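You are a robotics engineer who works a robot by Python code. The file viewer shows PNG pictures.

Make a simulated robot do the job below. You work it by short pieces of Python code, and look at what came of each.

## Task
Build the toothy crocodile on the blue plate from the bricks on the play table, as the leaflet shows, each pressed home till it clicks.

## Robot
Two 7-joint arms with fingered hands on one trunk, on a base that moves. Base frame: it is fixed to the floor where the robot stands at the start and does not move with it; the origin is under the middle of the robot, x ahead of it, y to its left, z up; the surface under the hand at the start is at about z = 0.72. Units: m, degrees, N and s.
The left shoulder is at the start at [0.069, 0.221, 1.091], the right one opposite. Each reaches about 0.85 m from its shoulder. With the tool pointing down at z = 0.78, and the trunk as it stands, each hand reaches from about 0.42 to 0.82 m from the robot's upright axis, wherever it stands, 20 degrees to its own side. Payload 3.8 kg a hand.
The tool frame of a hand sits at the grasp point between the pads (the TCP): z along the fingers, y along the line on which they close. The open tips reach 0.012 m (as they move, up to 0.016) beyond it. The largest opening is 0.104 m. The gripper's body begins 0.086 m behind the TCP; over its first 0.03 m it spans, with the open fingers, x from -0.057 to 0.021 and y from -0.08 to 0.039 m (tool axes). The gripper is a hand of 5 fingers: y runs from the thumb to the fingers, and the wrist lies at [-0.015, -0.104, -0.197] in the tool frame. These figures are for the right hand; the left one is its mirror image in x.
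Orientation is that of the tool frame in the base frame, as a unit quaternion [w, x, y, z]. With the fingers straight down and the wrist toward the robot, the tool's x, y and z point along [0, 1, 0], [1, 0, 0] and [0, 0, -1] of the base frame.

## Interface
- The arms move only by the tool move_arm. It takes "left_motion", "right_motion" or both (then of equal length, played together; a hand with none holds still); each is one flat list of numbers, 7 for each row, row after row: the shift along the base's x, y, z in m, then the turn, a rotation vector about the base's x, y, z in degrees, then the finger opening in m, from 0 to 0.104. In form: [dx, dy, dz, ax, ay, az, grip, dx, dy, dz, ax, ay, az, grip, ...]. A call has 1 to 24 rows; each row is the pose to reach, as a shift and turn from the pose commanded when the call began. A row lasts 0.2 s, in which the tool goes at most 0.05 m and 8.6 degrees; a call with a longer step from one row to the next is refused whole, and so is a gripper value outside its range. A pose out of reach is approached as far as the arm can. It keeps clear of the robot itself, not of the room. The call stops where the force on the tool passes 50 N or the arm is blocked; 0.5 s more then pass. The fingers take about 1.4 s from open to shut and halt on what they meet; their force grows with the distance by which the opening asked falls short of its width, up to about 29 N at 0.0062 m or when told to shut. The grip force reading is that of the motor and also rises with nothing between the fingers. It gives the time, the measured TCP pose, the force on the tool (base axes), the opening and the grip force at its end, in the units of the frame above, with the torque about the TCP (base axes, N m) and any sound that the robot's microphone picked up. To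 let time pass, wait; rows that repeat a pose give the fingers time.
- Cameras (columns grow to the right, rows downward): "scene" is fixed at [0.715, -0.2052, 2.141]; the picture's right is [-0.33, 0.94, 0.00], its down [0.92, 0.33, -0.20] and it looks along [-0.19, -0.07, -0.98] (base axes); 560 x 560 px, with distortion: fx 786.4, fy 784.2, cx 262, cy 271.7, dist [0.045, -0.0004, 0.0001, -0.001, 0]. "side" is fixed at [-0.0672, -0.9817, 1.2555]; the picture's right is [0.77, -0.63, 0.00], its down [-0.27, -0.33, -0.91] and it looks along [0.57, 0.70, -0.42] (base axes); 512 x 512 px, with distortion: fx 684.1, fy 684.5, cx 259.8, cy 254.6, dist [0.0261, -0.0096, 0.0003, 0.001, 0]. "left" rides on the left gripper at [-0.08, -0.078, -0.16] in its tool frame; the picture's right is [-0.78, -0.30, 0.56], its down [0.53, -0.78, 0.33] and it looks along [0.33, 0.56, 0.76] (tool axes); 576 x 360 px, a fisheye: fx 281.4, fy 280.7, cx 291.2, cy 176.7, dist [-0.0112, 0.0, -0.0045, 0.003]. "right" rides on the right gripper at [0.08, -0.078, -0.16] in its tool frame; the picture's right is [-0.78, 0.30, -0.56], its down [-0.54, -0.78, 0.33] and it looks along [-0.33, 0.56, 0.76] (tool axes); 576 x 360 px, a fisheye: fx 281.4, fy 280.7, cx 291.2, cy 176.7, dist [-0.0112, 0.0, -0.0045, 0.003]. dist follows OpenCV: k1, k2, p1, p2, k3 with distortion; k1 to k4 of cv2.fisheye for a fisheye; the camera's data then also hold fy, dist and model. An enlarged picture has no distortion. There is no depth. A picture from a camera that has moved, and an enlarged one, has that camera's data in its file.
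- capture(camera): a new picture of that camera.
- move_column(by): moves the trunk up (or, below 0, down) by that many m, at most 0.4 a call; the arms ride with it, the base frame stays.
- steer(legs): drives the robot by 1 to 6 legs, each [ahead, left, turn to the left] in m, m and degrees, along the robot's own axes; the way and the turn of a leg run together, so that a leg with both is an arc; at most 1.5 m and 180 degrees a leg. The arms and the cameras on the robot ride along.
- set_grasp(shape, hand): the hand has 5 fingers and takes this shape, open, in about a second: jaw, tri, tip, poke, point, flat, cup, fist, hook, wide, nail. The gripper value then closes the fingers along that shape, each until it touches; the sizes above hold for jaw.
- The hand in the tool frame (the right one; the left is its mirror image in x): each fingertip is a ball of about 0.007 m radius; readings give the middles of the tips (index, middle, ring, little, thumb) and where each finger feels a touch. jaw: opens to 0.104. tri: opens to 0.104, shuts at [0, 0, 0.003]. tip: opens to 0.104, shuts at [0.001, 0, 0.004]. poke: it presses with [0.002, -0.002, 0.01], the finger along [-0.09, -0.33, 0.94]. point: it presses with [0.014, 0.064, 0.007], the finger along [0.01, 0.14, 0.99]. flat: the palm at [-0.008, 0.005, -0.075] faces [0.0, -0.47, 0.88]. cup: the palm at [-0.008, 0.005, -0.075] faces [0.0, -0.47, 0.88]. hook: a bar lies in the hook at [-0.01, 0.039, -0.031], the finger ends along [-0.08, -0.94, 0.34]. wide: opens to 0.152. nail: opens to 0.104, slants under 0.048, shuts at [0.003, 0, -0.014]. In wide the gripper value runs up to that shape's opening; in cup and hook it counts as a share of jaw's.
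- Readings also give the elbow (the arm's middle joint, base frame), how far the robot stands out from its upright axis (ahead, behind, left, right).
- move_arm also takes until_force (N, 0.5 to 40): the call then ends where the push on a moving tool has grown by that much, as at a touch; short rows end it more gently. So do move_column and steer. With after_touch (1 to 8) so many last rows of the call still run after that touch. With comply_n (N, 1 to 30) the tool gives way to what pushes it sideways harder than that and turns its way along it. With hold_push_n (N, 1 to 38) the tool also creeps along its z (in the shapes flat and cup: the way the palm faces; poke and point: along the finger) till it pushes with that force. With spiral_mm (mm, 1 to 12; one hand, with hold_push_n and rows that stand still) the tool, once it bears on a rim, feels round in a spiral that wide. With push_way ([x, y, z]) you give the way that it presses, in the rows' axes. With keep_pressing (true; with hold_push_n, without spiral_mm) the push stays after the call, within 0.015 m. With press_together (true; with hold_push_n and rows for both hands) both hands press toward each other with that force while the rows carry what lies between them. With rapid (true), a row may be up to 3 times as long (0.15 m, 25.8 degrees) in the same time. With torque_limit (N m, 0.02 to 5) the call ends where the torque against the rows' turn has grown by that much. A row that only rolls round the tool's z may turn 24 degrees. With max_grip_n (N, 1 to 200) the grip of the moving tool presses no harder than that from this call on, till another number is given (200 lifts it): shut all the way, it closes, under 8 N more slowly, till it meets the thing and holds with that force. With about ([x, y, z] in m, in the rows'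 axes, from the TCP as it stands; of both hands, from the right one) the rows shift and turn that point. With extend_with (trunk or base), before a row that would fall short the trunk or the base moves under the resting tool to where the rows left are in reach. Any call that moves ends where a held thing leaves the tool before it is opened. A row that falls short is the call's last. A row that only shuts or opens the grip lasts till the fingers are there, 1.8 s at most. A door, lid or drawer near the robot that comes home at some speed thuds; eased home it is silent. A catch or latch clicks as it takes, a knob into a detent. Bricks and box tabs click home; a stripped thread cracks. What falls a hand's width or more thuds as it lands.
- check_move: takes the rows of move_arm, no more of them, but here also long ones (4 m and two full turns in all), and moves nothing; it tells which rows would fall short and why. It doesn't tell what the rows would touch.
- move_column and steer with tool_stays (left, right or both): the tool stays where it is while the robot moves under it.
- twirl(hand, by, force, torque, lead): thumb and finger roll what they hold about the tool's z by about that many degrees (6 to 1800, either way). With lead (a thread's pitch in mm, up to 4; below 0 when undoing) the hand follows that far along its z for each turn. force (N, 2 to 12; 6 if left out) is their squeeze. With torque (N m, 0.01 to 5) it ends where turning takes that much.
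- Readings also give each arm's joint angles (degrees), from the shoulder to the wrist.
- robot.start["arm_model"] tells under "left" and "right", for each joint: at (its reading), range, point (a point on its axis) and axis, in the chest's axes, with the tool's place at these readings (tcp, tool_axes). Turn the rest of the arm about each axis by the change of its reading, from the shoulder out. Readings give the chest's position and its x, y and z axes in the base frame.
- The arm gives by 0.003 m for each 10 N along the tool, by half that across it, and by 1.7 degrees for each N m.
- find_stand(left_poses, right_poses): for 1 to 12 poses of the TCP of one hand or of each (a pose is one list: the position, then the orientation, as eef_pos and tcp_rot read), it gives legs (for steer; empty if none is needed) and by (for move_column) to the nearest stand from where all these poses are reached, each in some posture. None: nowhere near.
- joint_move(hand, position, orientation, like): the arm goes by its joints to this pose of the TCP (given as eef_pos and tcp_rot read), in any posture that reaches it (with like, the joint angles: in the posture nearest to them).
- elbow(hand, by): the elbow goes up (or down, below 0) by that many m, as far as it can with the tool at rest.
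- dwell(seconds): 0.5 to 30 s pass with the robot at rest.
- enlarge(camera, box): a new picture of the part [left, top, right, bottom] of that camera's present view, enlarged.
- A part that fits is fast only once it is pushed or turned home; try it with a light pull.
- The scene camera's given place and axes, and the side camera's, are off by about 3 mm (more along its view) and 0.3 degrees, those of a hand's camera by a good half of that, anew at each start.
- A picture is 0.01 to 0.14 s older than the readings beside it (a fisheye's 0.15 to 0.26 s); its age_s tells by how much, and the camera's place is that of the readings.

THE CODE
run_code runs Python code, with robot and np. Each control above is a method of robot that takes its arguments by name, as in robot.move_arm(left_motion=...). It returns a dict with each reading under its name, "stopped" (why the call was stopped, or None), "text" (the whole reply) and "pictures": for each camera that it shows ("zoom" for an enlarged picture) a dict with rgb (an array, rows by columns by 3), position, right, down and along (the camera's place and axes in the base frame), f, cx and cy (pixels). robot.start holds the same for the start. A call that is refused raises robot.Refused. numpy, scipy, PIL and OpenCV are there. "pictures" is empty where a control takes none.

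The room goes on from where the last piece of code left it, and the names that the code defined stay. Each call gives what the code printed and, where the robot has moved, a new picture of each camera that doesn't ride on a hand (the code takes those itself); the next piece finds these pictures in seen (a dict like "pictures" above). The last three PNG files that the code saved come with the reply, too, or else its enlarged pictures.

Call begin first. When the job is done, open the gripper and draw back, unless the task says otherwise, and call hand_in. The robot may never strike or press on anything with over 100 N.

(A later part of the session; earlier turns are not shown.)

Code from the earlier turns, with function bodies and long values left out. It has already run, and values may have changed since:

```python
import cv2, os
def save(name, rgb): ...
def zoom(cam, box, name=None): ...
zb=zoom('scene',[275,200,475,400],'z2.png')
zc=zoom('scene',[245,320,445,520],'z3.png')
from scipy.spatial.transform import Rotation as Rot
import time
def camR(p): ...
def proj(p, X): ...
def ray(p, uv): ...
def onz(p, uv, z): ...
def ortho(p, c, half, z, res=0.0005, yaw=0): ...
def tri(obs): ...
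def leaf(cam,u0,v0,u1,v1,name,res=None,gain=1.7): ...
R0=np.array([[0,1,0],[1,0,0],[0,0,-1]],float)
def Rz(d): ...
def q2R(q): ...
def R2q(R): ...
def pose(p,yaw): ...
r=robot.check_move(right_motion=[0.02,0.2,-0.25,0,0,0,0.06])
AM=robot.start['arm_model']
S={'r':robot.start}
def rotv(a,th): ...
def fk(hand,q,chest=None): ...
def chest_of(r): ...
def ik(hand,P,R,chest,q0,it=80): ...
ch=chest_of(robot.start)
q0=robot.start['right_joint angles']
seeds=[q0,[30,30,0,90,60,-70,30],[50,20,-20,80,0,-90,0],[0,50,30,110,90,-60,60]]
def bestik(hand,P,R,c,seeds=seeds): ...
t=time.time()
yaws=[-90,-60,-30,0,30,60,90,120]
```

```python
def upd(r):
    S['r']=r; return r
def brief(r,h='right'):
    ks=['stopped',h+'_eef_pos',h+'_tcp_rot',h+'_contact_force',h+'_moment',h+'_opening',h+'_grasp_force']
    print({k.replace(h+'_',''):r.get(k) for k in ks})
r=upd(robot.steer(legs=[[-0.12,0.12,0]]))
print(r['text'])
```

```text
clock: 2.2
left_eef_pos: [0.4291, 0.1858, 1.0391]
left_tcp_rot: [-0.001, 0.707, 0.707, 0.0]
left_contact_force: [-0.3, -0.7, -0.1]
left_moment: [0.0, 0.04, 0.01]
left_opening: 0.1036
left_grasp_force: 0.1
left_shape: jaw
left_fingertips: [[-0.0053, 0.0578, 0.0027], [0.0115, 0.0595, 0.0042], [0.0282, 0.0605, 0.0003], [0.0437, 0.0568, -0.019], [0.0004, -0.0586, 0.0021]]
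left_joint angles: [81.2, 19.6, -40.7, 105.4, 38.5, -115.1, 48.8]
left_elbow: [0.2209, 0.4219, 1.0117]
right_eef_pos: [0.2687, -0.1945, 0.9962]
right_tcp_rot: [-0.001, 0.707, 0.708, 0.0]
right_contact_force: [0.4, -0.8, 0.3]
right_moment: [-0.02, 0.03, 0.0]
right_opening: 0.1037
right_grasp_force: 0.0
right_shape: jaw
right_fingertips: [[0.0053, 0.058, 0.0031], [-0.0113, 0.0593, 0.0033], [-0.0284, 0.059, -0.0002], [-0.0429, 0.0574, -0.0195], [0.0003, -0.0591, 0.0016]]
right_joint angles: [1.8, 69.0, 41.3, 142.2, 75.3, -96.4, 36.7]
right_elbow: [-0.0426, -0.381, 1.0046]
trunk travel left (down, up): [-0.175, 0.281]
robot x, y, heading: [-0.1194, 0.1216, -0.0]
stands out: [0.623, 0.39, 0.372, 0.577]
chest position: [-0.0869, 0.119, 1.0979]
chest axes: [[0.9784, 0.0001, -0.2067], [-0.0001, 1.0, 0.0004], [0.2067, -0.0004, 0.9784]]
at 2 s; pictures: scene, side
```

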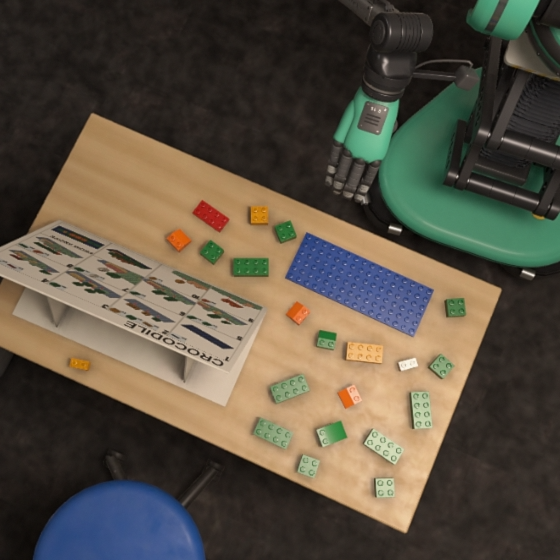

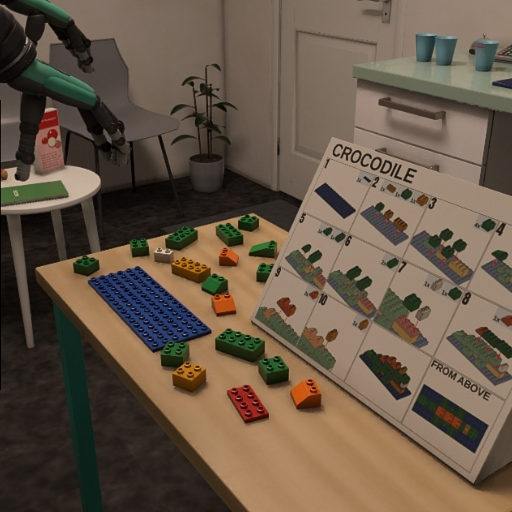

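```python
def campic(cam):
    r=robot.capture(camera=cam); return r['pictures'][cam]
def zoom_at(cam,X,w=None,name=None,pc=None):
    pc=pc or robot.start['pictures'].get(cam) or campic(cam)
    Hh,Ww=pc['rgb'].shape[:2]
    w=w or int(max(Hh,Ww)/6)+1
    wx,wy=(w,w) if np.isscalar(w) else w
    u,v=proj(pc,np.array(X,float))
    a=int(np.clip(round(u-wx/2),0,Ww-wx)); b=int(np.clip(round(v-wy/2),0,Hh-wy))
    return zoom(cam,[a,b,a+wx,b+wy],name)
def tiles(cam,box,w):
    T=[]
    Ss=robot.start['pictures'][cam]['rgb'].shape[0]
    for x0 in range(box[0],box[2],w-8):
        for y0 in range(box[1],box[3],w-8):
            a=min(x0,Ss-w); b=min(y0,Ss-w); T.append(zoom(cam,[a,b,a+w,b+w]))
    return T
def ortho_t(T,c,half,z,res=0.0005,yaw=0):
    out=None
    for t in T:
        o=ortho(t,c,half,z,res,yaw)
        mk=ortho(dict(t,rgb=np.pad(np.full((t['rgb'].shape[0]-6,t['rgb'].shape[1]-6),255,np.uint8),3)),c,half,z,res,yaw)>250
        if out is None: out=np.zeros_like(o)
        out[mk]=o[mk]
    return out
t=time.time()
T0=tiles('scene',[50,180,480,520],94)
print(len(T0),time.time()-t)
save('z1.png',ortho_t(T0,(0.55,-0.08),(0.23,0.2),0.739,res=0.0004))
save('z2.png',ortho_t(T0,(0.40,-0.36),(0.1,0.15),0.739,res=0.0003))

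def cur(h='right'):
    r=S['r']; return np.array(r[h+'_eef_pos']),q2R(r[h+'_tcp_rot'])
def yaw_of(R): return np.degrees(np.arctan2(R[1,1],R[0,1]))
def rows_to(P,R,grip,h='right',step=0.035,rstep=7,minrows=1,g0=None):
    p0,Rc=cur(h); d=np.array(P,float)-p0; rv=np.degrees(Rot.from_matrix(R@Rc.T).as_rotvec())
    n=int(max(minrows,np.ceil(np.linalg.norm(d)/step),np.ceil(np.linalg.norm(rv)/rstep)))
    return [list(d*(i+1)/n)+list(rv*(i+1)/n)+[grip] for i in range(n)]
GR={'right':0.104,'left':0.104}
def mv(rows,h='right',**kw):
    flat=[float(v) for row in rows for v in row]
    GR[h]=rows[-1][6]
    return upd(robot.move_arm(**{h+'_motion':flat},**kw))
def goto(P,R=None,grip=None,h='right',step=0.035,rstep=7,check=True,**kw):
    if R is None: R=cur(h)[1]
    elif np.isscalar(R): R=Rz(R)@R0
    grip=GR[h] if grip is None else grip
    for _ in range(4):
        rows=rows_to(P,R,grip,h,step,rstep); part=len(rows)>24; rows=rows[:24]
        if check:
            c=robot.check_move(**{h+'_motion':[float(v) for row in rows for v in row]})
            if h+' hand would fall short' in c and c[h+' hand would fall short'] not in (None,'none','no row',[]):
                raise RuntimeError(c['text'])
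        r=mv(rows,h,**kw)
        if r['stopped'] or not part: break
    if r['stopped']: print('STOPPED',r['stopped'])
    return r
c=robot.check_move(right_motion=[0.1,0.0,-0.05,0,0,0,0.06]); print(c['text'],c.keys())
```

```text
20 11.661191701889038
every row is in reach
right fingertips at the last pose, as now bent (base frame): [[0.426, -0.188, 0.944], [0.427, -0.205, 0.943], [0.427, -0.222, 0.947], [0.425, -0.237, 0.966], [0.309, -0.194, 0.945]] dict_keys(['stopped', 'text', 'every row is in reach', 'right fingertips at the last pose, as now bent (base frame)', 'pictures'])
at 2 s; pictures: scene, side, z1.png, z2.png
```

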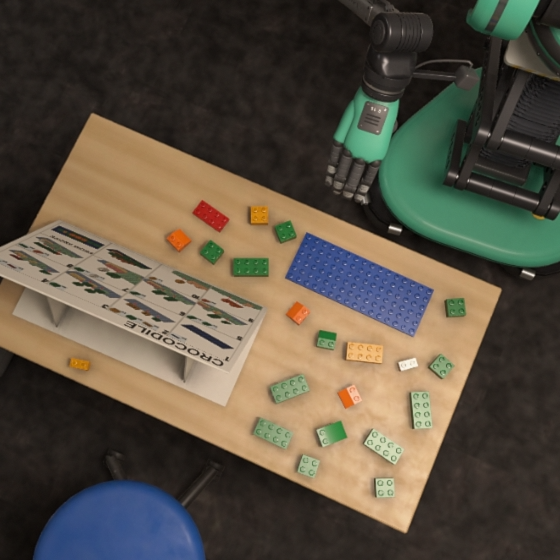

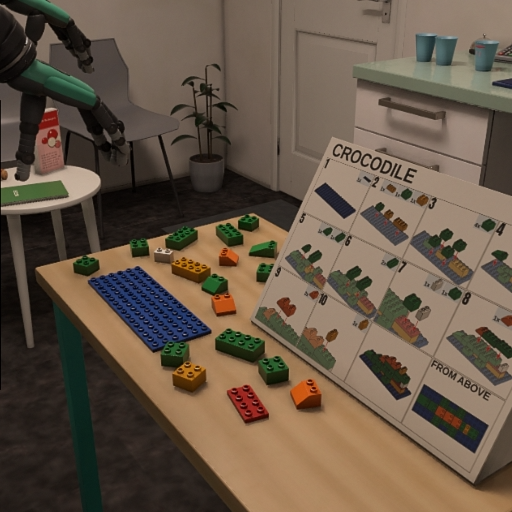

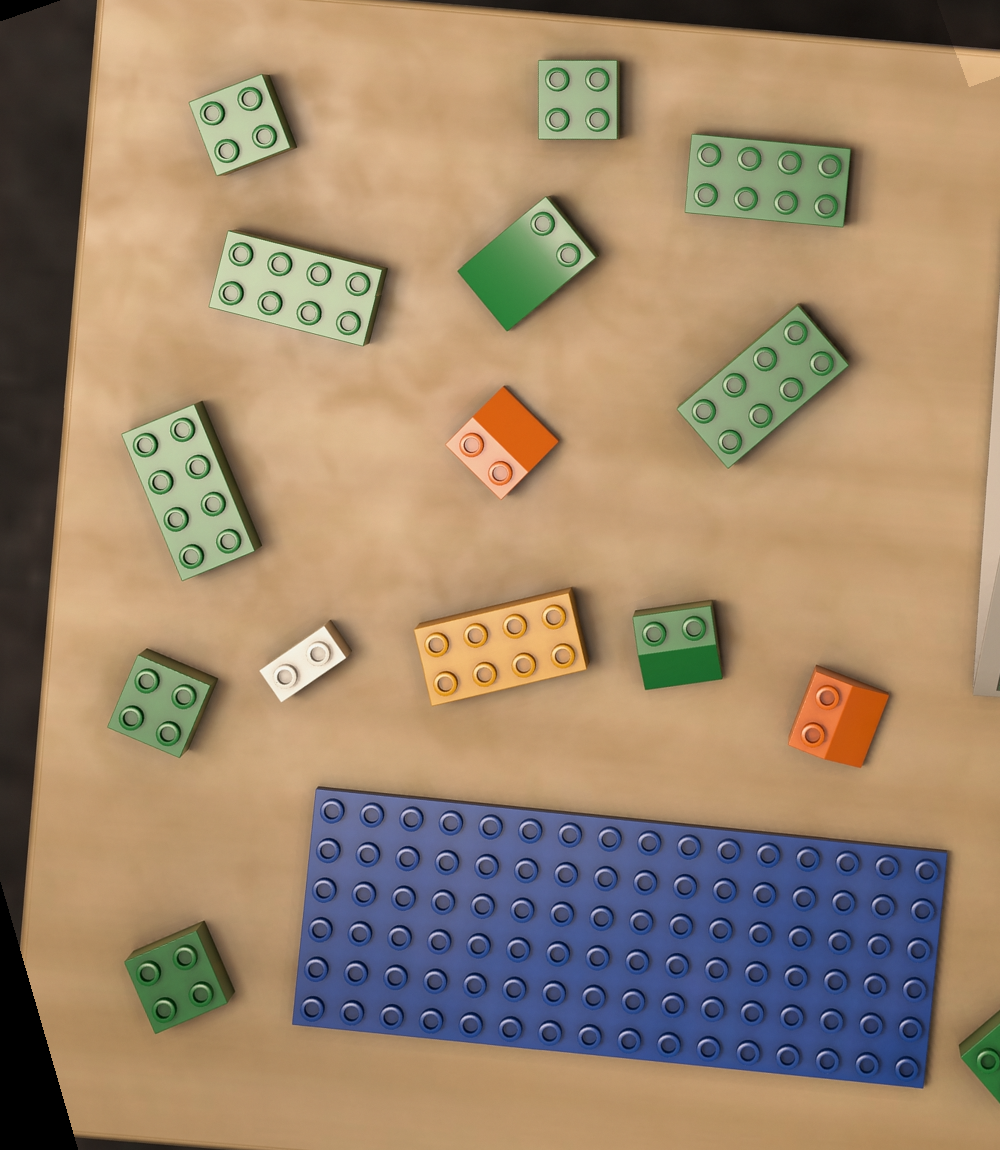

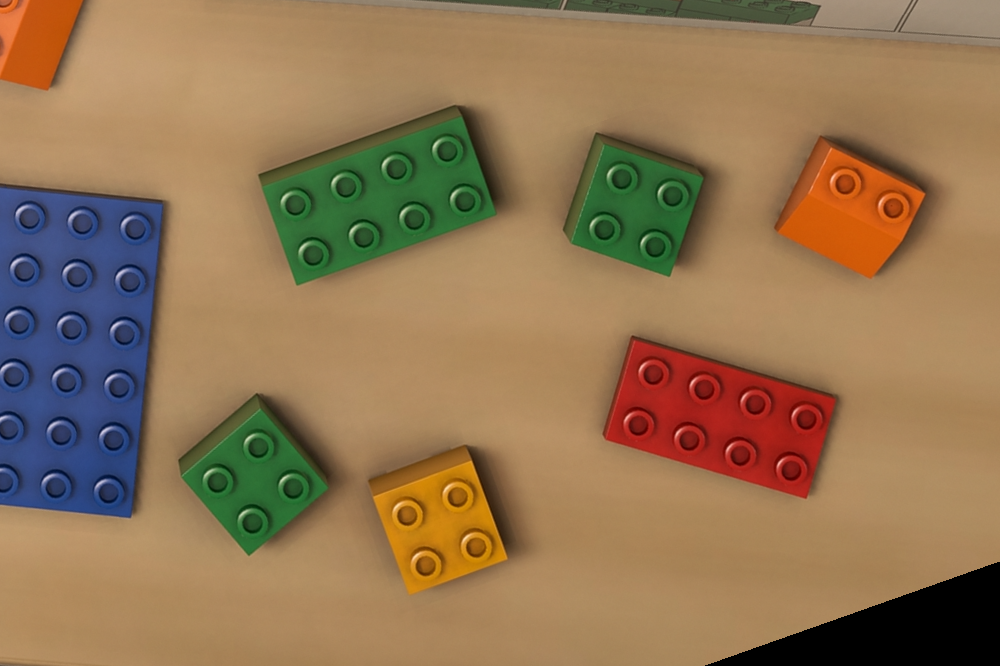

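```python
def chk(rows,h='right'):
    c=robot.check_move(**{h+'_motion':[float(v) for row in rows for v in row]})
    return ('every row is in reach' in c), c['text']
def goto(P,R=None,grip=None,h='right',step=0.035,rstep=7,check=True,**kw):
    if R is None: R=cur(h)[1]
    elif np.isscalar(R): R=Rz(R)@R0
    grip=GR[h] if grip is None else grip
    for _ in range(4):
        rows=rows_to(P,R,grip,h,step,rstep); part=len(rows)>24; rows=rows[:24]
        if check:
            ok,tx=chk(rows,h)
            if not ok: raise RuntimeError(tx)
        r=mv(rows,h,**kw)
        if r['stopped'] or not part: break
    if r['stopped']: print('STOPPED',r['stopped'])
    return r
r=goto((0.41,-0.15,0.87),-5.7); print(r['text']); print(r['pictures'].keys())
ims=[]
for sh in ['jaw','tri','tip']:
    r=upd(robot.set_grasp(shape=sh,hand='right'))
    for g in [0.06,0.032]:
        r=mv([[0,0,0,0,0,0,g]]); print(sh,g,r['right_opening'],r['right_fingertips'])
    ims.append(campic('right')['rgb'])
save('z1.png',np.vstack(ims))
```

```text
clock: 3.9
left_eef_pos: [0.4302, 0.187, 1.0394]
left_tcp_rot: [0.0, 0.707, 0.707, 0.0]
left_contact_force: [-1.2, -0.8, -0.9]
left_moment: [0.01, -0.02, 0.02]
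left_opening: 0.1036
left_grasp_force: 0.0
left_shape: jaw
left_fingertips: [[-0.0053, 0.0578, 0.0027], [0.0115, 0.0595, 0.0042], [0.0282, 0.0605, 0.0003], [0.0437, 0.0568, -0.019], [0.0004, -0.0586, 0.0021]]
left_joint angles: [80.7, 19.8, -40.9, 105.4, 38.3, -114.7, 48.8]
left_elbow: [0.2208, 0.4218, 1.0161]
right_eef_pos: [0.4085, -0.1499, 0.8721]
right_tcp_rot: [-0.001, 0.741, 0.672, -0.003]
right_contact_force: [0.1, -0.2, -0.6]
right_moment: [-0.02, 0.01, 0.01]
right_opening: 0.1035
right_grasp_force: 0.1
right_shape: jaw
right_fingertips: [[0.0053, 0.058, 0.0031], [-0.0113, 0.0593, 0.0033], [-0.0284, 0.059, -0.0002], [-0.0429, 0.0574, -0.0195], [0.0003, -0.0591, 0.0016]]
right_joint angles: [-27.5, 120.0, 27.5, 121.1, 63.9, -47.5, 72.9]
right_elbow: [0.0689, -0.3496, 1.2005]
right joints allow a turn about the tool's z of: [120.0, -210.0]
trunk travel left (down, up): [-0.175, 0.281]
robot x, y, heading: [-0.1193, 0.1216, -0.0]
stands out: [0.623, 0.39, 0.374, 0.547]
chest position: [-0.0881, 0.1195, 1.1024]
chest axes: [[0.9793, 0.0, -0.2026], [-0.0001, 1.0, -0.0002], [0.2026, 0.0002, 0.9793]]
dict_keys([])
jaw 0.06 0.0569 [[0.0062, 0.0363, 0.0041], [-0.0105, 0.038, 0.0035], [-0.0268, 0.0382, 0.0006], [-0.0422, 0.0388, -0.0114], [-0.0003, -0.0324, 0.004]]
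jaw 0.032 0.0329 [[0.0059, 0.0231, 0.0041], [-0.0119, 0.0225, 0.0039], [-0.0271, 0.023, 0.0004], [-0.0431, 0.0258, -0.0124], [-0.0003, -0.0225, 0.0027]]
tri 0.06 0.0579 [[0.0084, 0.0377, 0.0041], [-0.0096, 0.0364, 0.0041], [-0.025, -0.007, -0.0564], [-0.0369, -0.0085, -0.0617], [0.0001, -0.0371, 0.0032]]
tri 0.032 0.0286 [[0.0079, 0.0224, 0.0038], [-0.0088, 0.0218, 0.0044], [-0.0257, -0.0071, -0.0551], [-0.0369, -0.0085, -0.0617], [0.0, -0.022, 0.0028]]
tip 0.06 0.0606 [[-0.0001, 0.0368, 0.004], [-0.009, -0.0038, -0.0475], [-0.0257, -0.0071, -0.0551], [-0.0369, -0.0085, -0.0617], [0.0001, -0.037, 0.0034]]
tip 0.032 0.0289 [[-0.0001, 0.0222, 0.0044], [-0.009, -0.0038, -0.0475], [-0.0257, -0.0071, -0.0551], [-0.037, -0.0094, -0.0614], [0.0, -0.0232, 0.0027]]
at 15 s; pictures: scene, side, z1.png
```

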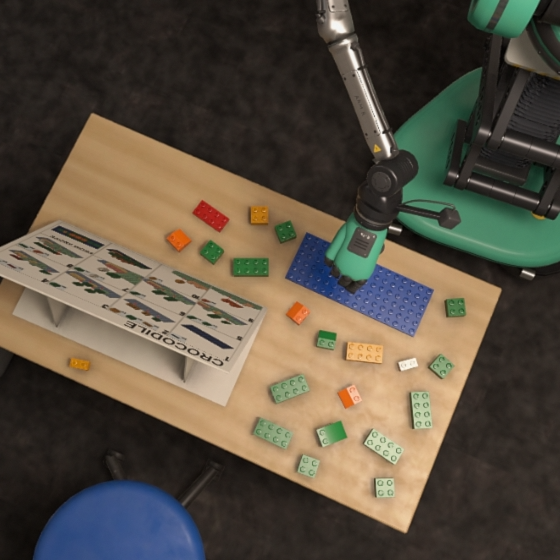

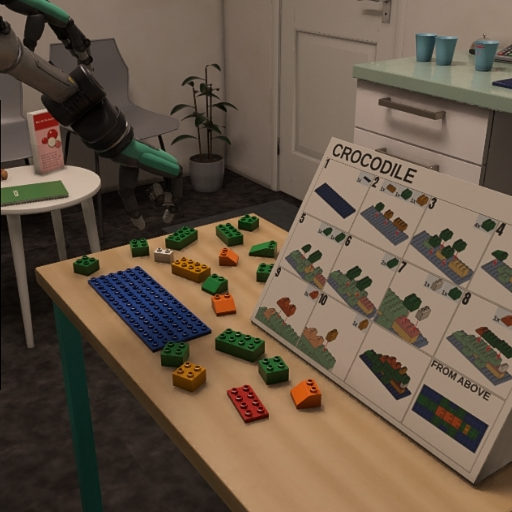

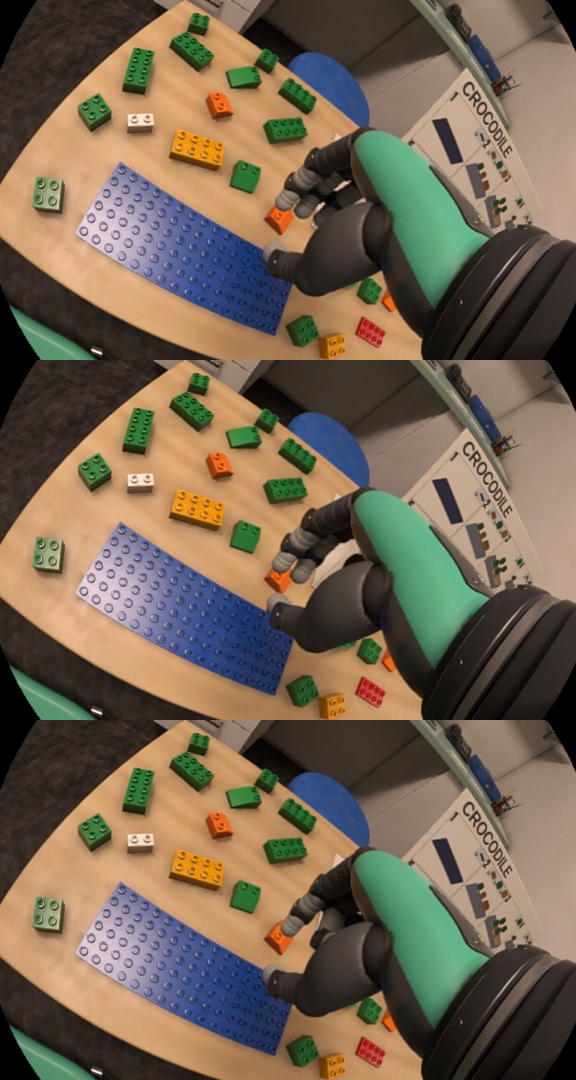

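```python
r=upd(robot.set_grasp(shape='tri',hand='right'))
r=mv([[0,0,0,0,0,0,0.045]]*2); brief(r)
z=zoom('right',[70,150,300,340],'z1.png'); print({k:v for k,v in z.items() if k!='rgb'},z['rgb'].shape)
z=zoom('right',[230,180,340,290],'z2.png'); print({k:v for k,v in z.items() if k!='rgb'},z['rgb'].shape)
z=zoom_at('side',cur()[0],name='z3.png')
```

```text
{'stopped': None, 'eef_pos': [0.4085, -0.1499, 0.8721], 'tcp_rot': [0.0, 0.74, 0.673, 0.0], 'contact_force': [0.3, -0.1, 0.4], 'moment': [0.04, 0.02, 0.01], 'opening': 0.0434, 'grasp_force': 0.0}
{'position': array([ 0.341 , -0.0619,  1.0318]), 'right': array([ 0.2194, -0.8004,  0.5579]), 'down': array([-0.8243, -0.458 , -0.3328]), 'along': array([ 0.5219, -0.3868, -0.7603]), 'f': 456.8, 'cx': 559.5, 'cy': 108.8, 'age_s': 0.183} (576, 576, 3)
{'position': array([ 0.341 , -0.0619,  1.0318]), 'right': array([ 0.2194, -0.8004,  0.5579]), 'down': array([-0.8243, -0.458 , -0.3328]), 'along': array([ 0.5219, -0.3868, -0.7603]), 'f': 1359.3, 'cx': 321.0, 'cy': -16.2, 'age_s': 0.183} (576, 576, 3)
at 17 s; pictures: scene, side, z1.png, z2.png, z3.png
```

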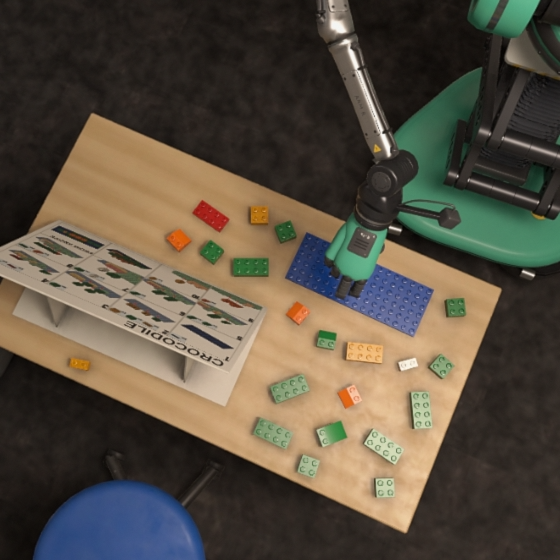

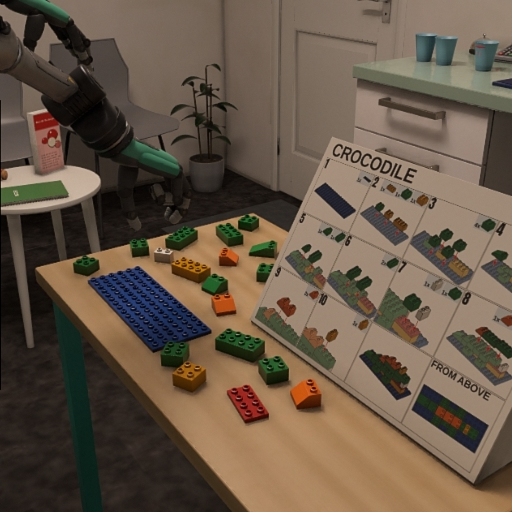

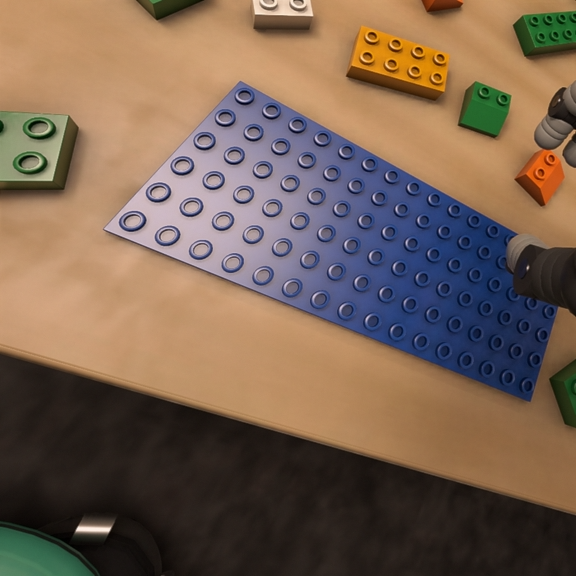

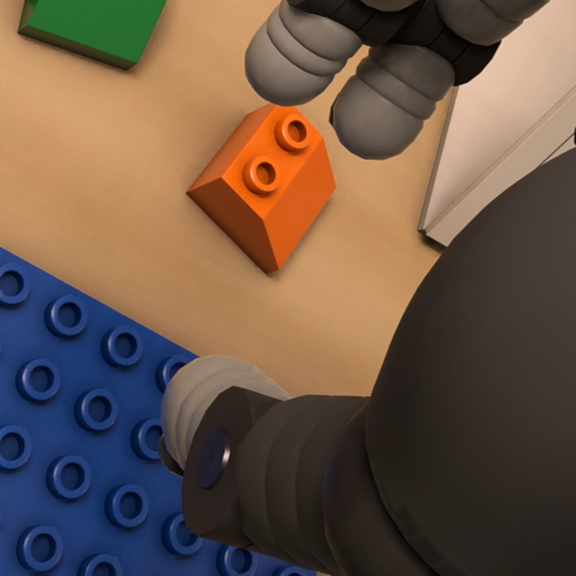

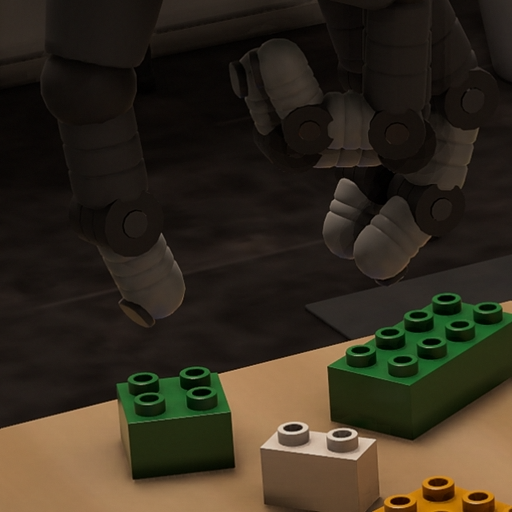

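```python
PIT=0.016; HB=0.0192; HP=0.0064; RS=0.0047; HS=0.0045
def make_model(na,nb,h,slope=0,low=0.005,gap=0.0002,ds=0.0015,nst=20):
    # local x: na studs, local y: nb studs; a slope falls toward +y over `slope` studs
    a=na*PIT/2-gap/2; b=nb*PIT/2-gap/2
    prof=[(-b,0),(b,0),(b,h),(-b,h)] if not slope else [(-b,0),(b,0),(b,low),(b+gap/2-slope*PIT,h),(-b,h)]
    n=len(prof); nor=[]
    for i in range(n):
        d=np.array(prof[(i+1)%n])-np.array(prof[i]); d/=np.linalg.norm(d); nor.append(np.array([0,d[1],-d[0]]))
    E=[]
    for i in range(n):
        p,q=prof[i],prof[(i+1)%n]
        E.append(((-a,*p),(a,*p),nor[i],nor[i-1]))
        for s in (-1,1): E.append(((s*a,*p),(s*a,*q),nor[i],np.array([s,0,0.])))
    P=[];Tn=[];N1=[];N2=[];K=[]
    for p,q,n1,n2 in E:
        p=np.array(p);q=np.array(q);L=np.linalg.norm(q-p); m=max(2,int(L/ds))
        for f in (np.arange(m)+.5)/m:
            if min(f,1-f)*L<0.0007: continue
            P.append(p+f*(q-p));Tn.append((q-p)/L);N1.append(n1);N2.append(n2);K.append(1 if max(p[2],q[2])<1e-6 else 0)
    studs=[((i-(na-1)/2)*PIT,(j-(nb-1)/2)*PIT) for i in range(na) for j in range(nb-slope)]
    for sx,sy in studs:
        for th in np.arange(nst)*2*np.pi/nst:
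            c,s=np.cos(th),np.sin(th)
            P.append([sx+RS*c,sy+RS*s,h+HS]);Tn.append([-s,c,0]);N1.append([0,0,1]);N2.append([c,s,0]);K.append(2)
    return dict(P=np.array(P),T=np.array(Tn),N1=np.array(N1,float),N2=np.array(N2,float),K=np.array(K),h=h,na=na,nb=nb,studs=np.array(studs),a=a,b=b,slope=slope)
MOD={'22':make_model(2,2,HB),'24':make_model(2,4,HB),'42':make_model(4,2,HB),'21':make_model(2,1,HB),'p24':make_model(2,4,HP),
     's22':make_model(2,2,HB,1),'s23':make_model(2,3,HB,2),'plate':make_model(6,16,HP,ds=0.002,nst=12)}
def prep(p):
    if 'img' not in p:
        p['img']=cv2.GaussianBlur(np.sqrt(np.asarray(p['rgb'],np.float32)+8)*16,(0,0),0.8)
    return p['img']
def vis_pts(M,R,t,p,kinds,occ=None):
    X=M['P']@R.T+t; v=np.asarray(p['position'])-X; v/=np.linalg.norm(v,axis=1,keepdims=True)
    d1=np.sum((M['N1']@R.T)*v,1); d2=np.sum((M['N2']@R.T)*v,1)
    ok=((d1>0.05)|(d2>0.05))&np.isin(M['K'],kinds)
    ok&=((X-np.asarray(p['position']))@np.asarray(p['along']))>0.01
    uv=proj(p,X); Hh,Ww=p['rgb'].shape[:2]
    ok&=(uv[:,0]>4)&(uv[:,0]<Ww-5)&(uv[:,1]>4)&(uv[:,1]<Hh-5)
    if occ is not None: ok&=~occ(X,p)
    tg=proj(p,X+1e-4*M['T']@R.T)-uv; tg/=np.maximum(np.linalg.norm(tg,axis=1,keepdims=True),1e-9)
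    return np.where(ok)[0],uv,np.stack([-tg[:,1],tg[:,0]],1),X
def search(p,uv,nn,K):
    img=prep(p); s=np.arange(-K-1,K+1.01,0.5); tt=np.stack([nn[:,1],-nn[:,0]],1); pr=0
    for o in (-1,0,1):
        xy=(uv[:,None,:]+s[None,:,None]*nn[:,None,:]+o*tt[:,None,:]).astype(np.float32)
        pr=pr+cv2.remap(img,xy[...,0],xy[...,1],cv2.INTER_LINEAR,borderMode=cv2.BORDER_REPLICATE)/3
    g=np.linalg.norm(pr[:,2:]-pr[:,:-2],axis=2); s=s[1:-1]
    pk=np.zeros_like(g); pk[:,1:-1]=np.where((g[:,1:-1]>=g[:,:-2])&(g[:,1:-1]>=g[:,2:]),g[:,1:-1],0)
    i=np.argmax(np.sqrt(pk)*np.exp(-0.5*(s/(0.8*K))**2),1); i=np.clip(i,1,len(s)-2); ar=np.arange(len(i))
    a,b,c=g[ar,i-1],g[ar,i],g[ar,i+1]; off=np.clip(0.5*(a-c)/np.minimum(a-2*b+c,-1e-6),-1,1)
    return s[i]+0.5*off, pk[ar,i]
def mmpx(p,t): return p['f']/np.linalg.norm(np.asarray(p['position'])-t)*0.001
def fit(M,views,posef,x0,wins=(3,2,1.2,0.7,0.5),kinds=(0,1,2),occ=None,prior=None,wk=(1,0.6,0.35)):
    x=np.array(x0,float); wk=np.array(wk)
    for w in wins:
        R,t=posef(x); D=[]
        for p in views:
            idx,uv,nn,X=vis_pts(M,R,t,p,kinds,occ)
            if len(idx)<3: continue
            sc_=mmpx(p,t); K=max(2,int(round(w*sc_)))
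            o,g=search(p,uv[idx],nn[idx],K); k=g>2.5
            idx=idx[k]; D.append((p,idx,uv[idx]+o[k,None]*nn[idx],nn[idx],np.minimum(g[k]/10,1)*wk[M['K'][idx]],sc_))
        def res(x,raw=False):
            R,t=posef(x); rs=[np.sum((proj(p,M['P'][idx]@R.T+t)-q)*n,1)/s for p,idx,q,n,wt,s in D]
            return np.concatenate(rs)
        wt=np.concatenate([d[4] for d in D])
        for it in range(6):
            r0=res(x); J=np.stack([(res(x+1e-3*np.eye(len(x))[i])-r0)/1e-3 for i in range(len(x))],1)
            W=wt/(1+(r0/(0.3*w))**2)**2
            A=J.T@(J*W[:,None]); b=J.T@(W*r0)
            if prior is not None:
                pw=(0.3/np.array(prior))**2; A=A+np.diag(pw); b=b+pw*(x-np.array(x0))
            x=x-np.linalg.solve(A+1e-9*np.eye(len(x)),b)
    r0=res(x)
    return x,dict(n=len(r0),inl=round(float(np.sum(wt*(np.abs(r0)<0.25))/wt.sum()),2),med=round(float(np.median(np.abs(r0))),3))
def flatf(z): return lambda x:(Rz(x[2]),np.array([x[0]*1e-3,x[1]*1e-3,z]))
def flatz(x): return Rz(x[2]),np.array([x[0]*1e-3,x[1]*1e-3,x[3]*1e-3])
def full(Rb,tb): return lambda x:(Rot.from_rotvec(np.radians(x[3:6])).as_matrix()@Rb,tb+np.array(x[:3])*1e-3)
def draw(p,items,up=1,kinds=(0,1,2)):
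    im=cv2.resize(np.asarray(p['rgb']),None,fx=up,fy=up,interpolation=cv2.INTER_CUBIC).copy()
    for M,R,t in items:
        idx,uv,nn,X=vis_pts(M,R,t,p,kinds)
        for q in (uv[idx]+.5)*up-.5: cv2.circle(im,(int(round(q[0]*16)),int(round(q[1]*16))),12,(255,0,255),-1,cv2.LINE_AA,4)
    return im
def A1(c,r): return (780-0.4*r,120-0.4*c)
def A2(c,r): return (500-0.3*r,-210-0.3*c)
BR0={'g22a':('22',*A1(243,124),20),'g22b':('22',*A1(578,99),0),'g22c':('22',*A1(162,704),-23),'g22d':('22',*A1(178,978),20),
'g22e':('22',*A2(254,480),43),'g22f':('22',*A2(636,210),-18),'y22':('22',*A2(440,527),20),
'g24a':('24',*A1(297,288),-14),'g24b':('24',*A1(767,180),-5),'g24c':('24',*A1(762,386),41),'g24d':('24',*A1(190,491),-68),'g24e':('24',*A2(378,200),19),
'y24':('24',*A1(501,648),13),'red':('p24',*A2(720,417),-16),'w21':('21',*A1(304,663),-56),
'gs23':('s23',*A1(528,263),40),'gs22':('s22',*A1(678,646),97),'osA':('s22',*A1(839,717),160),'osB':('s22',*A1(502,442),-135),'osC':('s22',*A2(851,210),63),
'y21':('21',708,-556,-85),'plate':('plate',401,-127,-5.7)}
FS={}
for k,(m,x,y,yw) in BR0.items():
    xx,info=fit(MOD[m],T0,flatf(0.72),[x,y,yw],wins=(4,3,2,1.2,0.8,0.6)); FS[k]=xx; print(k,np.round(xx,1),info)
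items=[(MOD[BR0[k][0]],*flatf(0.72)(FS[k])) for k in FS]
save('z1.png',draw(zb,items,2)); save('z2.png',draw(zc,items,2))
zz=zoom('side',[60,200,330,440]); save('z3.png',draw(zz,items,2))
```

```text
g22a [730.   24.2  19.9] {'n': 247, 'inl': 0.56, 'med': 0.208}
g22b [ 7.398e+02 -1.115e+02  3.000e-01] {'n': 255, 'inl': 0.64, 'med': 0.161}
g22c [497.5  56.7 -23.1] {'n': 290, 'inl': 0.8, 'med': 0.109}
g22d [386.9  49.8  23.3] {'n': 241, 'inl': 0.8, 'med': 0.141}
g22e [ 355.3 -286.3   40.4] {'n': 238, 'inl': 0.68, 'med': 0.101}
g22f [ 437.  -401.1  -18.6] {'n': 259, 'inl': 0.79, 'med': 0.129}
y22 [ 341.6 -342.2   20.2] {'n': 209, 'inl': 0.78, 'med': 0.104}
g24a [665.    1.5 -14.2] {'n': 522, 'inl': 0.61, 'med': 0.189}
g24b [ 707.5 -187.2   -5.3] {'n': 340, 'inl': 0.85, 'med': 0.122}
g24c [ 625.2 -185.7   40.5] {'n': 290, 'inl': 0.61, 'med': 0.179}
g24d [582.9  44.9 -67.5] {'n': 352, 'inl': 0.79, 'med': 0.12}
g24e [ 439.7 -323.8   19.5] {'n': 446, 'inl': 0.77, 'med': 0.067}
y24 [520.1 -80.2  13.5] {'n': 471, 'inl': 0.66, 'med': 0.176}
red [ 371.1 -428.   -16.5] {'n': 407, 'inl': 0.93, 'med': 0.101}
w21 [514.4  -1.1 -55.7] {'n': 191, 'inl': 0.91, 'med': 0.116}
gs23 [674.  -89.8  39.5] {'n': 260, 'inl': 0.9, 'med': 0.104}
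gs22 [ 519.9 -151.    98. ] {'n': 196, 'inl': 0.62, 'med': 0.195}
osA [ 491.  -215.5  159. ] {'n': 242, 'inl': 0.94, 'med': 0.09}
osB [ 602.2  -80.1 -134.9] {'n': 178, 'inl': 0.75, 'med': 0.119}
osC [ 434.7 -466.5   63.8] {'n': 219, 'inl': 0.84, 'med': 0.106}
y21 [ 708.9 -556.6  -80.9] {'n': 121, 'inl': 0.68, 'med': 0.137}
plate [ 401.6 -127.3   -5.8] {'n': 1944, 'inl': 0.85, 'med': 0.102}
at 17 s; pictures: z1.png, z2.png, z3.png
```

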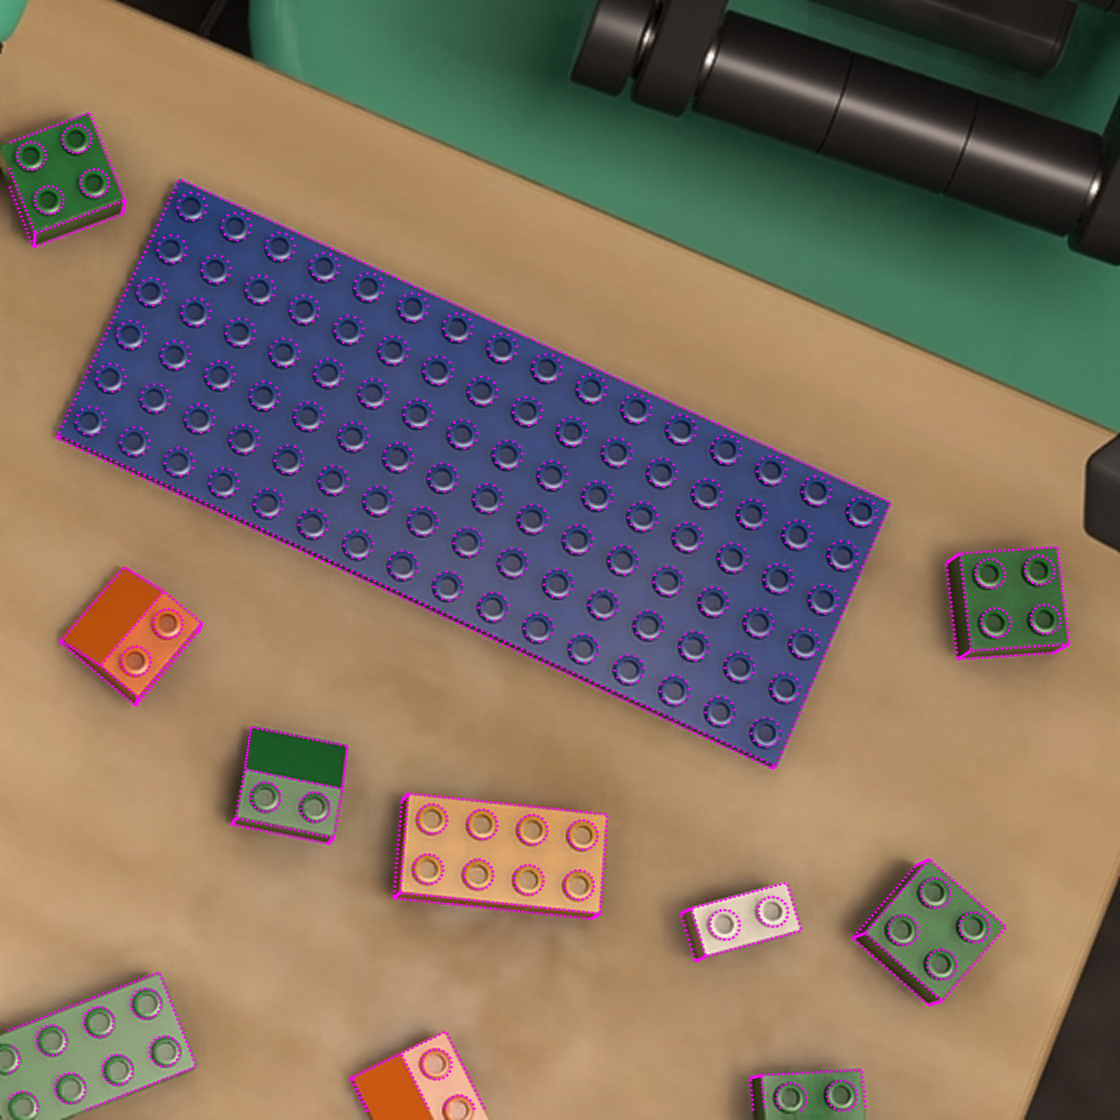

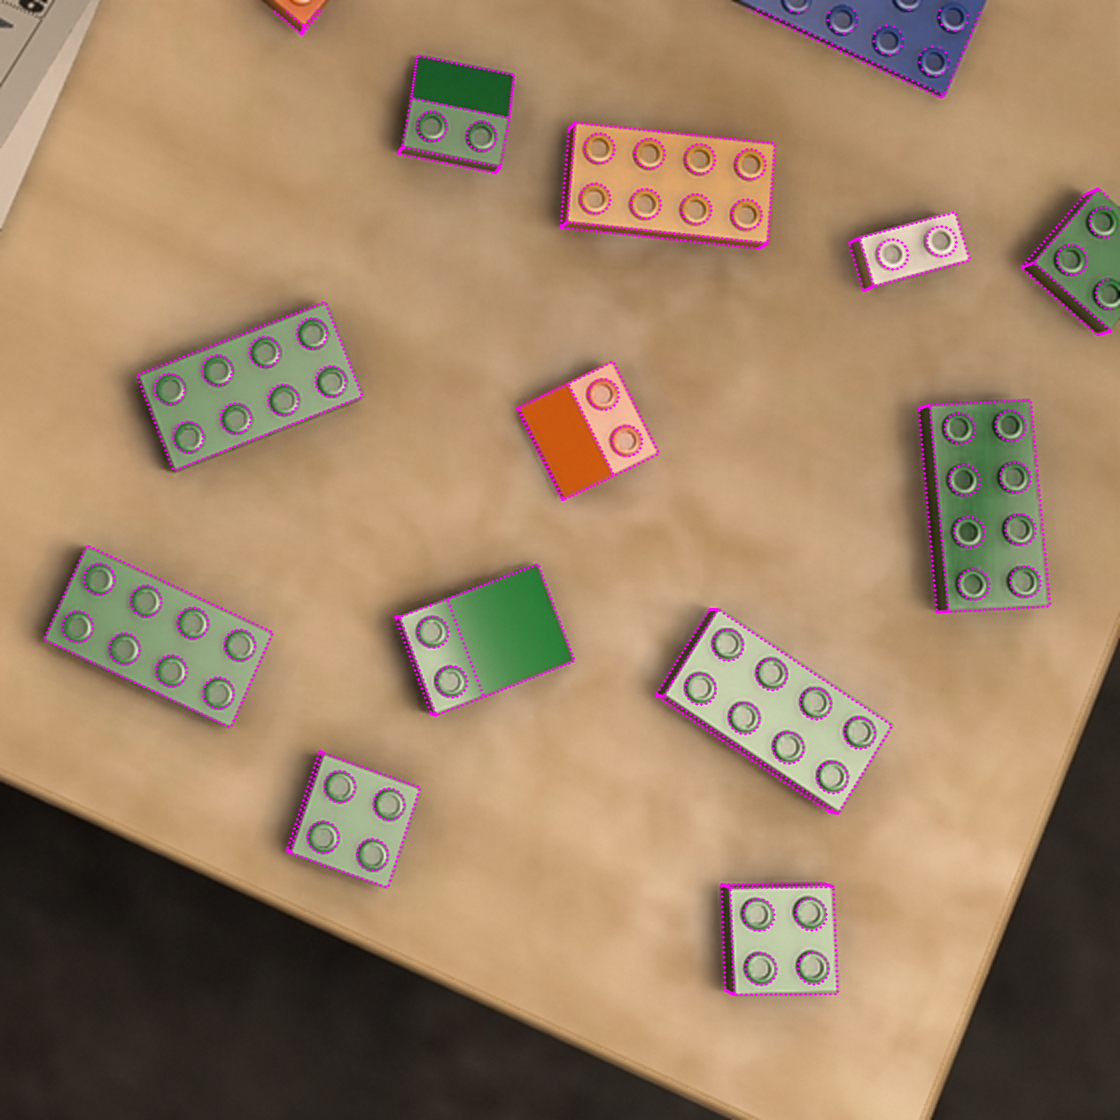

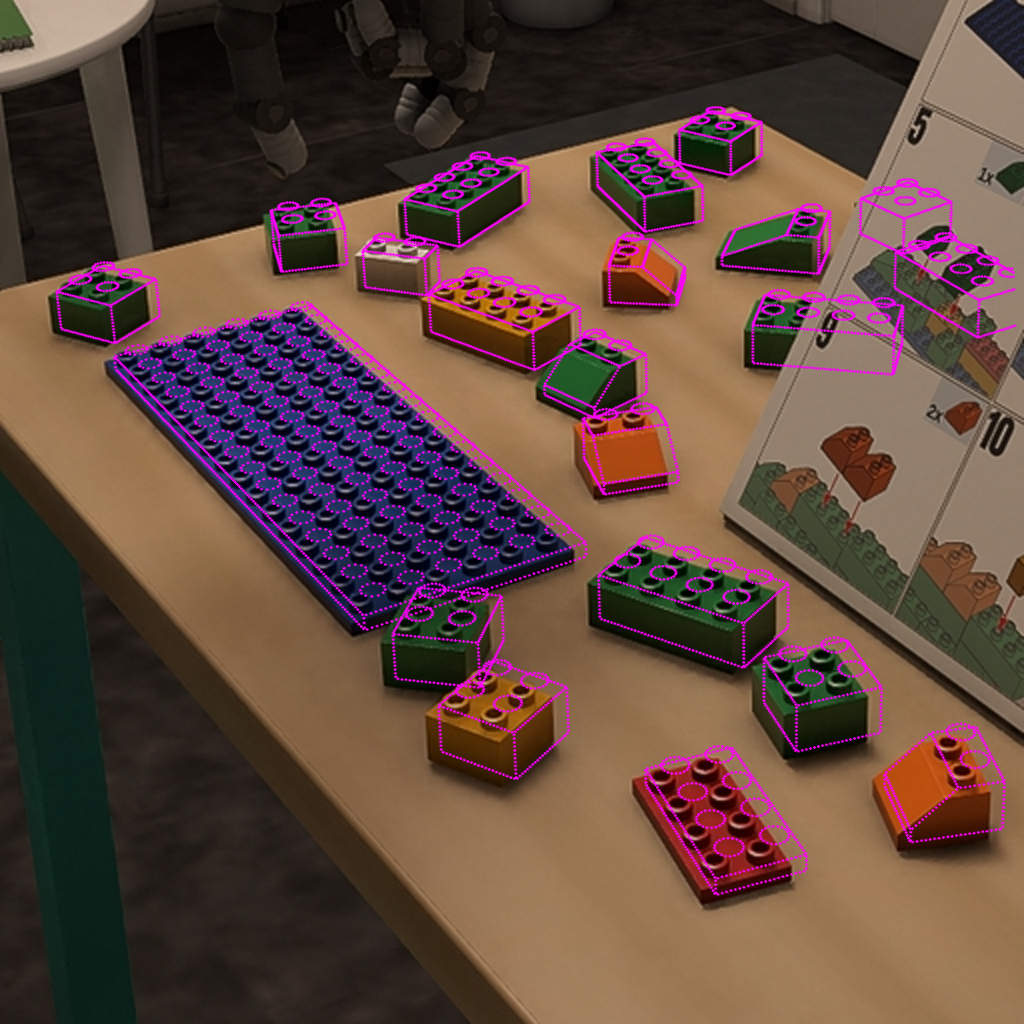

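```python
def hand_views(targets,h='right',w=150):
    p=campic(h); V=[p]
    for X in targets:
        u,v=proj(p,np.array(X,float))
        if 0<u<576 and 0<v<360: V.append(zoom_at(h,X,w,pc=p))
    return V
Rp,tp=flatf(0.72)(FS['plate'])
CAL=[]
def calview():
    robot.dwell(seconds=0.5)
    r=upd(robot.dwell(seconds=0.5))
    V=hand_views([tp+Rp@np.array([0,s,0.006]) for s in (-0.085,0,0.085)],w=130)
    CAL.append((cur(),V,r)); print(np.round(cur()[0],4),round(yaw_of(cur()[1]),1),r['right_joint angles'],len(V))
calview()
for P,yw in [((0.42,-0.22,0.83),-6),((0.42,-0.18,0.80),-25),((0.40,-0.2,0.86),30),((0.38,-0.14,0.82),60),((0.38,-0.10,0.86),90),((0.45,-0.12,0.80),30),((0.45,-0.2,0.90),0),((0.41,-0.12,0.80),-6)]:
    try:
        goto(P,yw); calview()
    except RuntimeError as e: print(P,yw,e)
save('z1.png',np.vstack([np.hstack([c[1][0]['rgb'] for c in CAL[i:i+3]]) for i in range(0,len(CAL)-2,3)]))
```

```text
[ 0.4085 -0.1499  0.8721] -5.4 [-27.5, 119.9, 27.5, 121.2, 63.4, -47.4, 73.3] 4
[ 0.4223 -0.2202  0.8272] -6.0 [-30.3, 114.1, 21.8, 113.3, 60.7, -39.4, 65.1] 4
[ 0.4202 -0.178   0.8016] -25.1 [-42.7, 125.3, 30.7, 115.4, 52.2, -53.8, 100.0] 4
[ 0.399  -0.2018  0.8589] 29.9 [-20.0, 106.0, 17.9, 110.9, 101.8, -34.4, -5.9] 4
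[ 0.3795 -0.1401  0.8201] 59.9 [-42.4, 112.2, 34.4, 106.7, 125.9, -36.2, -48.1] 4
[ 0.3807 -0.0996  0.8599] 90.1 [-50.8, 121.3, 48.3, 96.7, 140.7, -56.7, -76.8] 4
[ 0.4504 -0.119   0.8007] 30.0 [-38.0, 140.8, 15.8, 102.4, 125.6, -7.4, -5.3] 4
[ 0.45   -0.2007  0.901 ] -0.2 [-14.6, 144.5, 2.0, 108.6, 102.1, -17.1, 45.8] 4
[ 0.4099 -0.1193  0.8004] -5.8 [-38.2, 133.0, 24.6, 119.3, 48.6, -40.9, 96.7] 4
at 38 s; pictures: scene, side, z1.png
```

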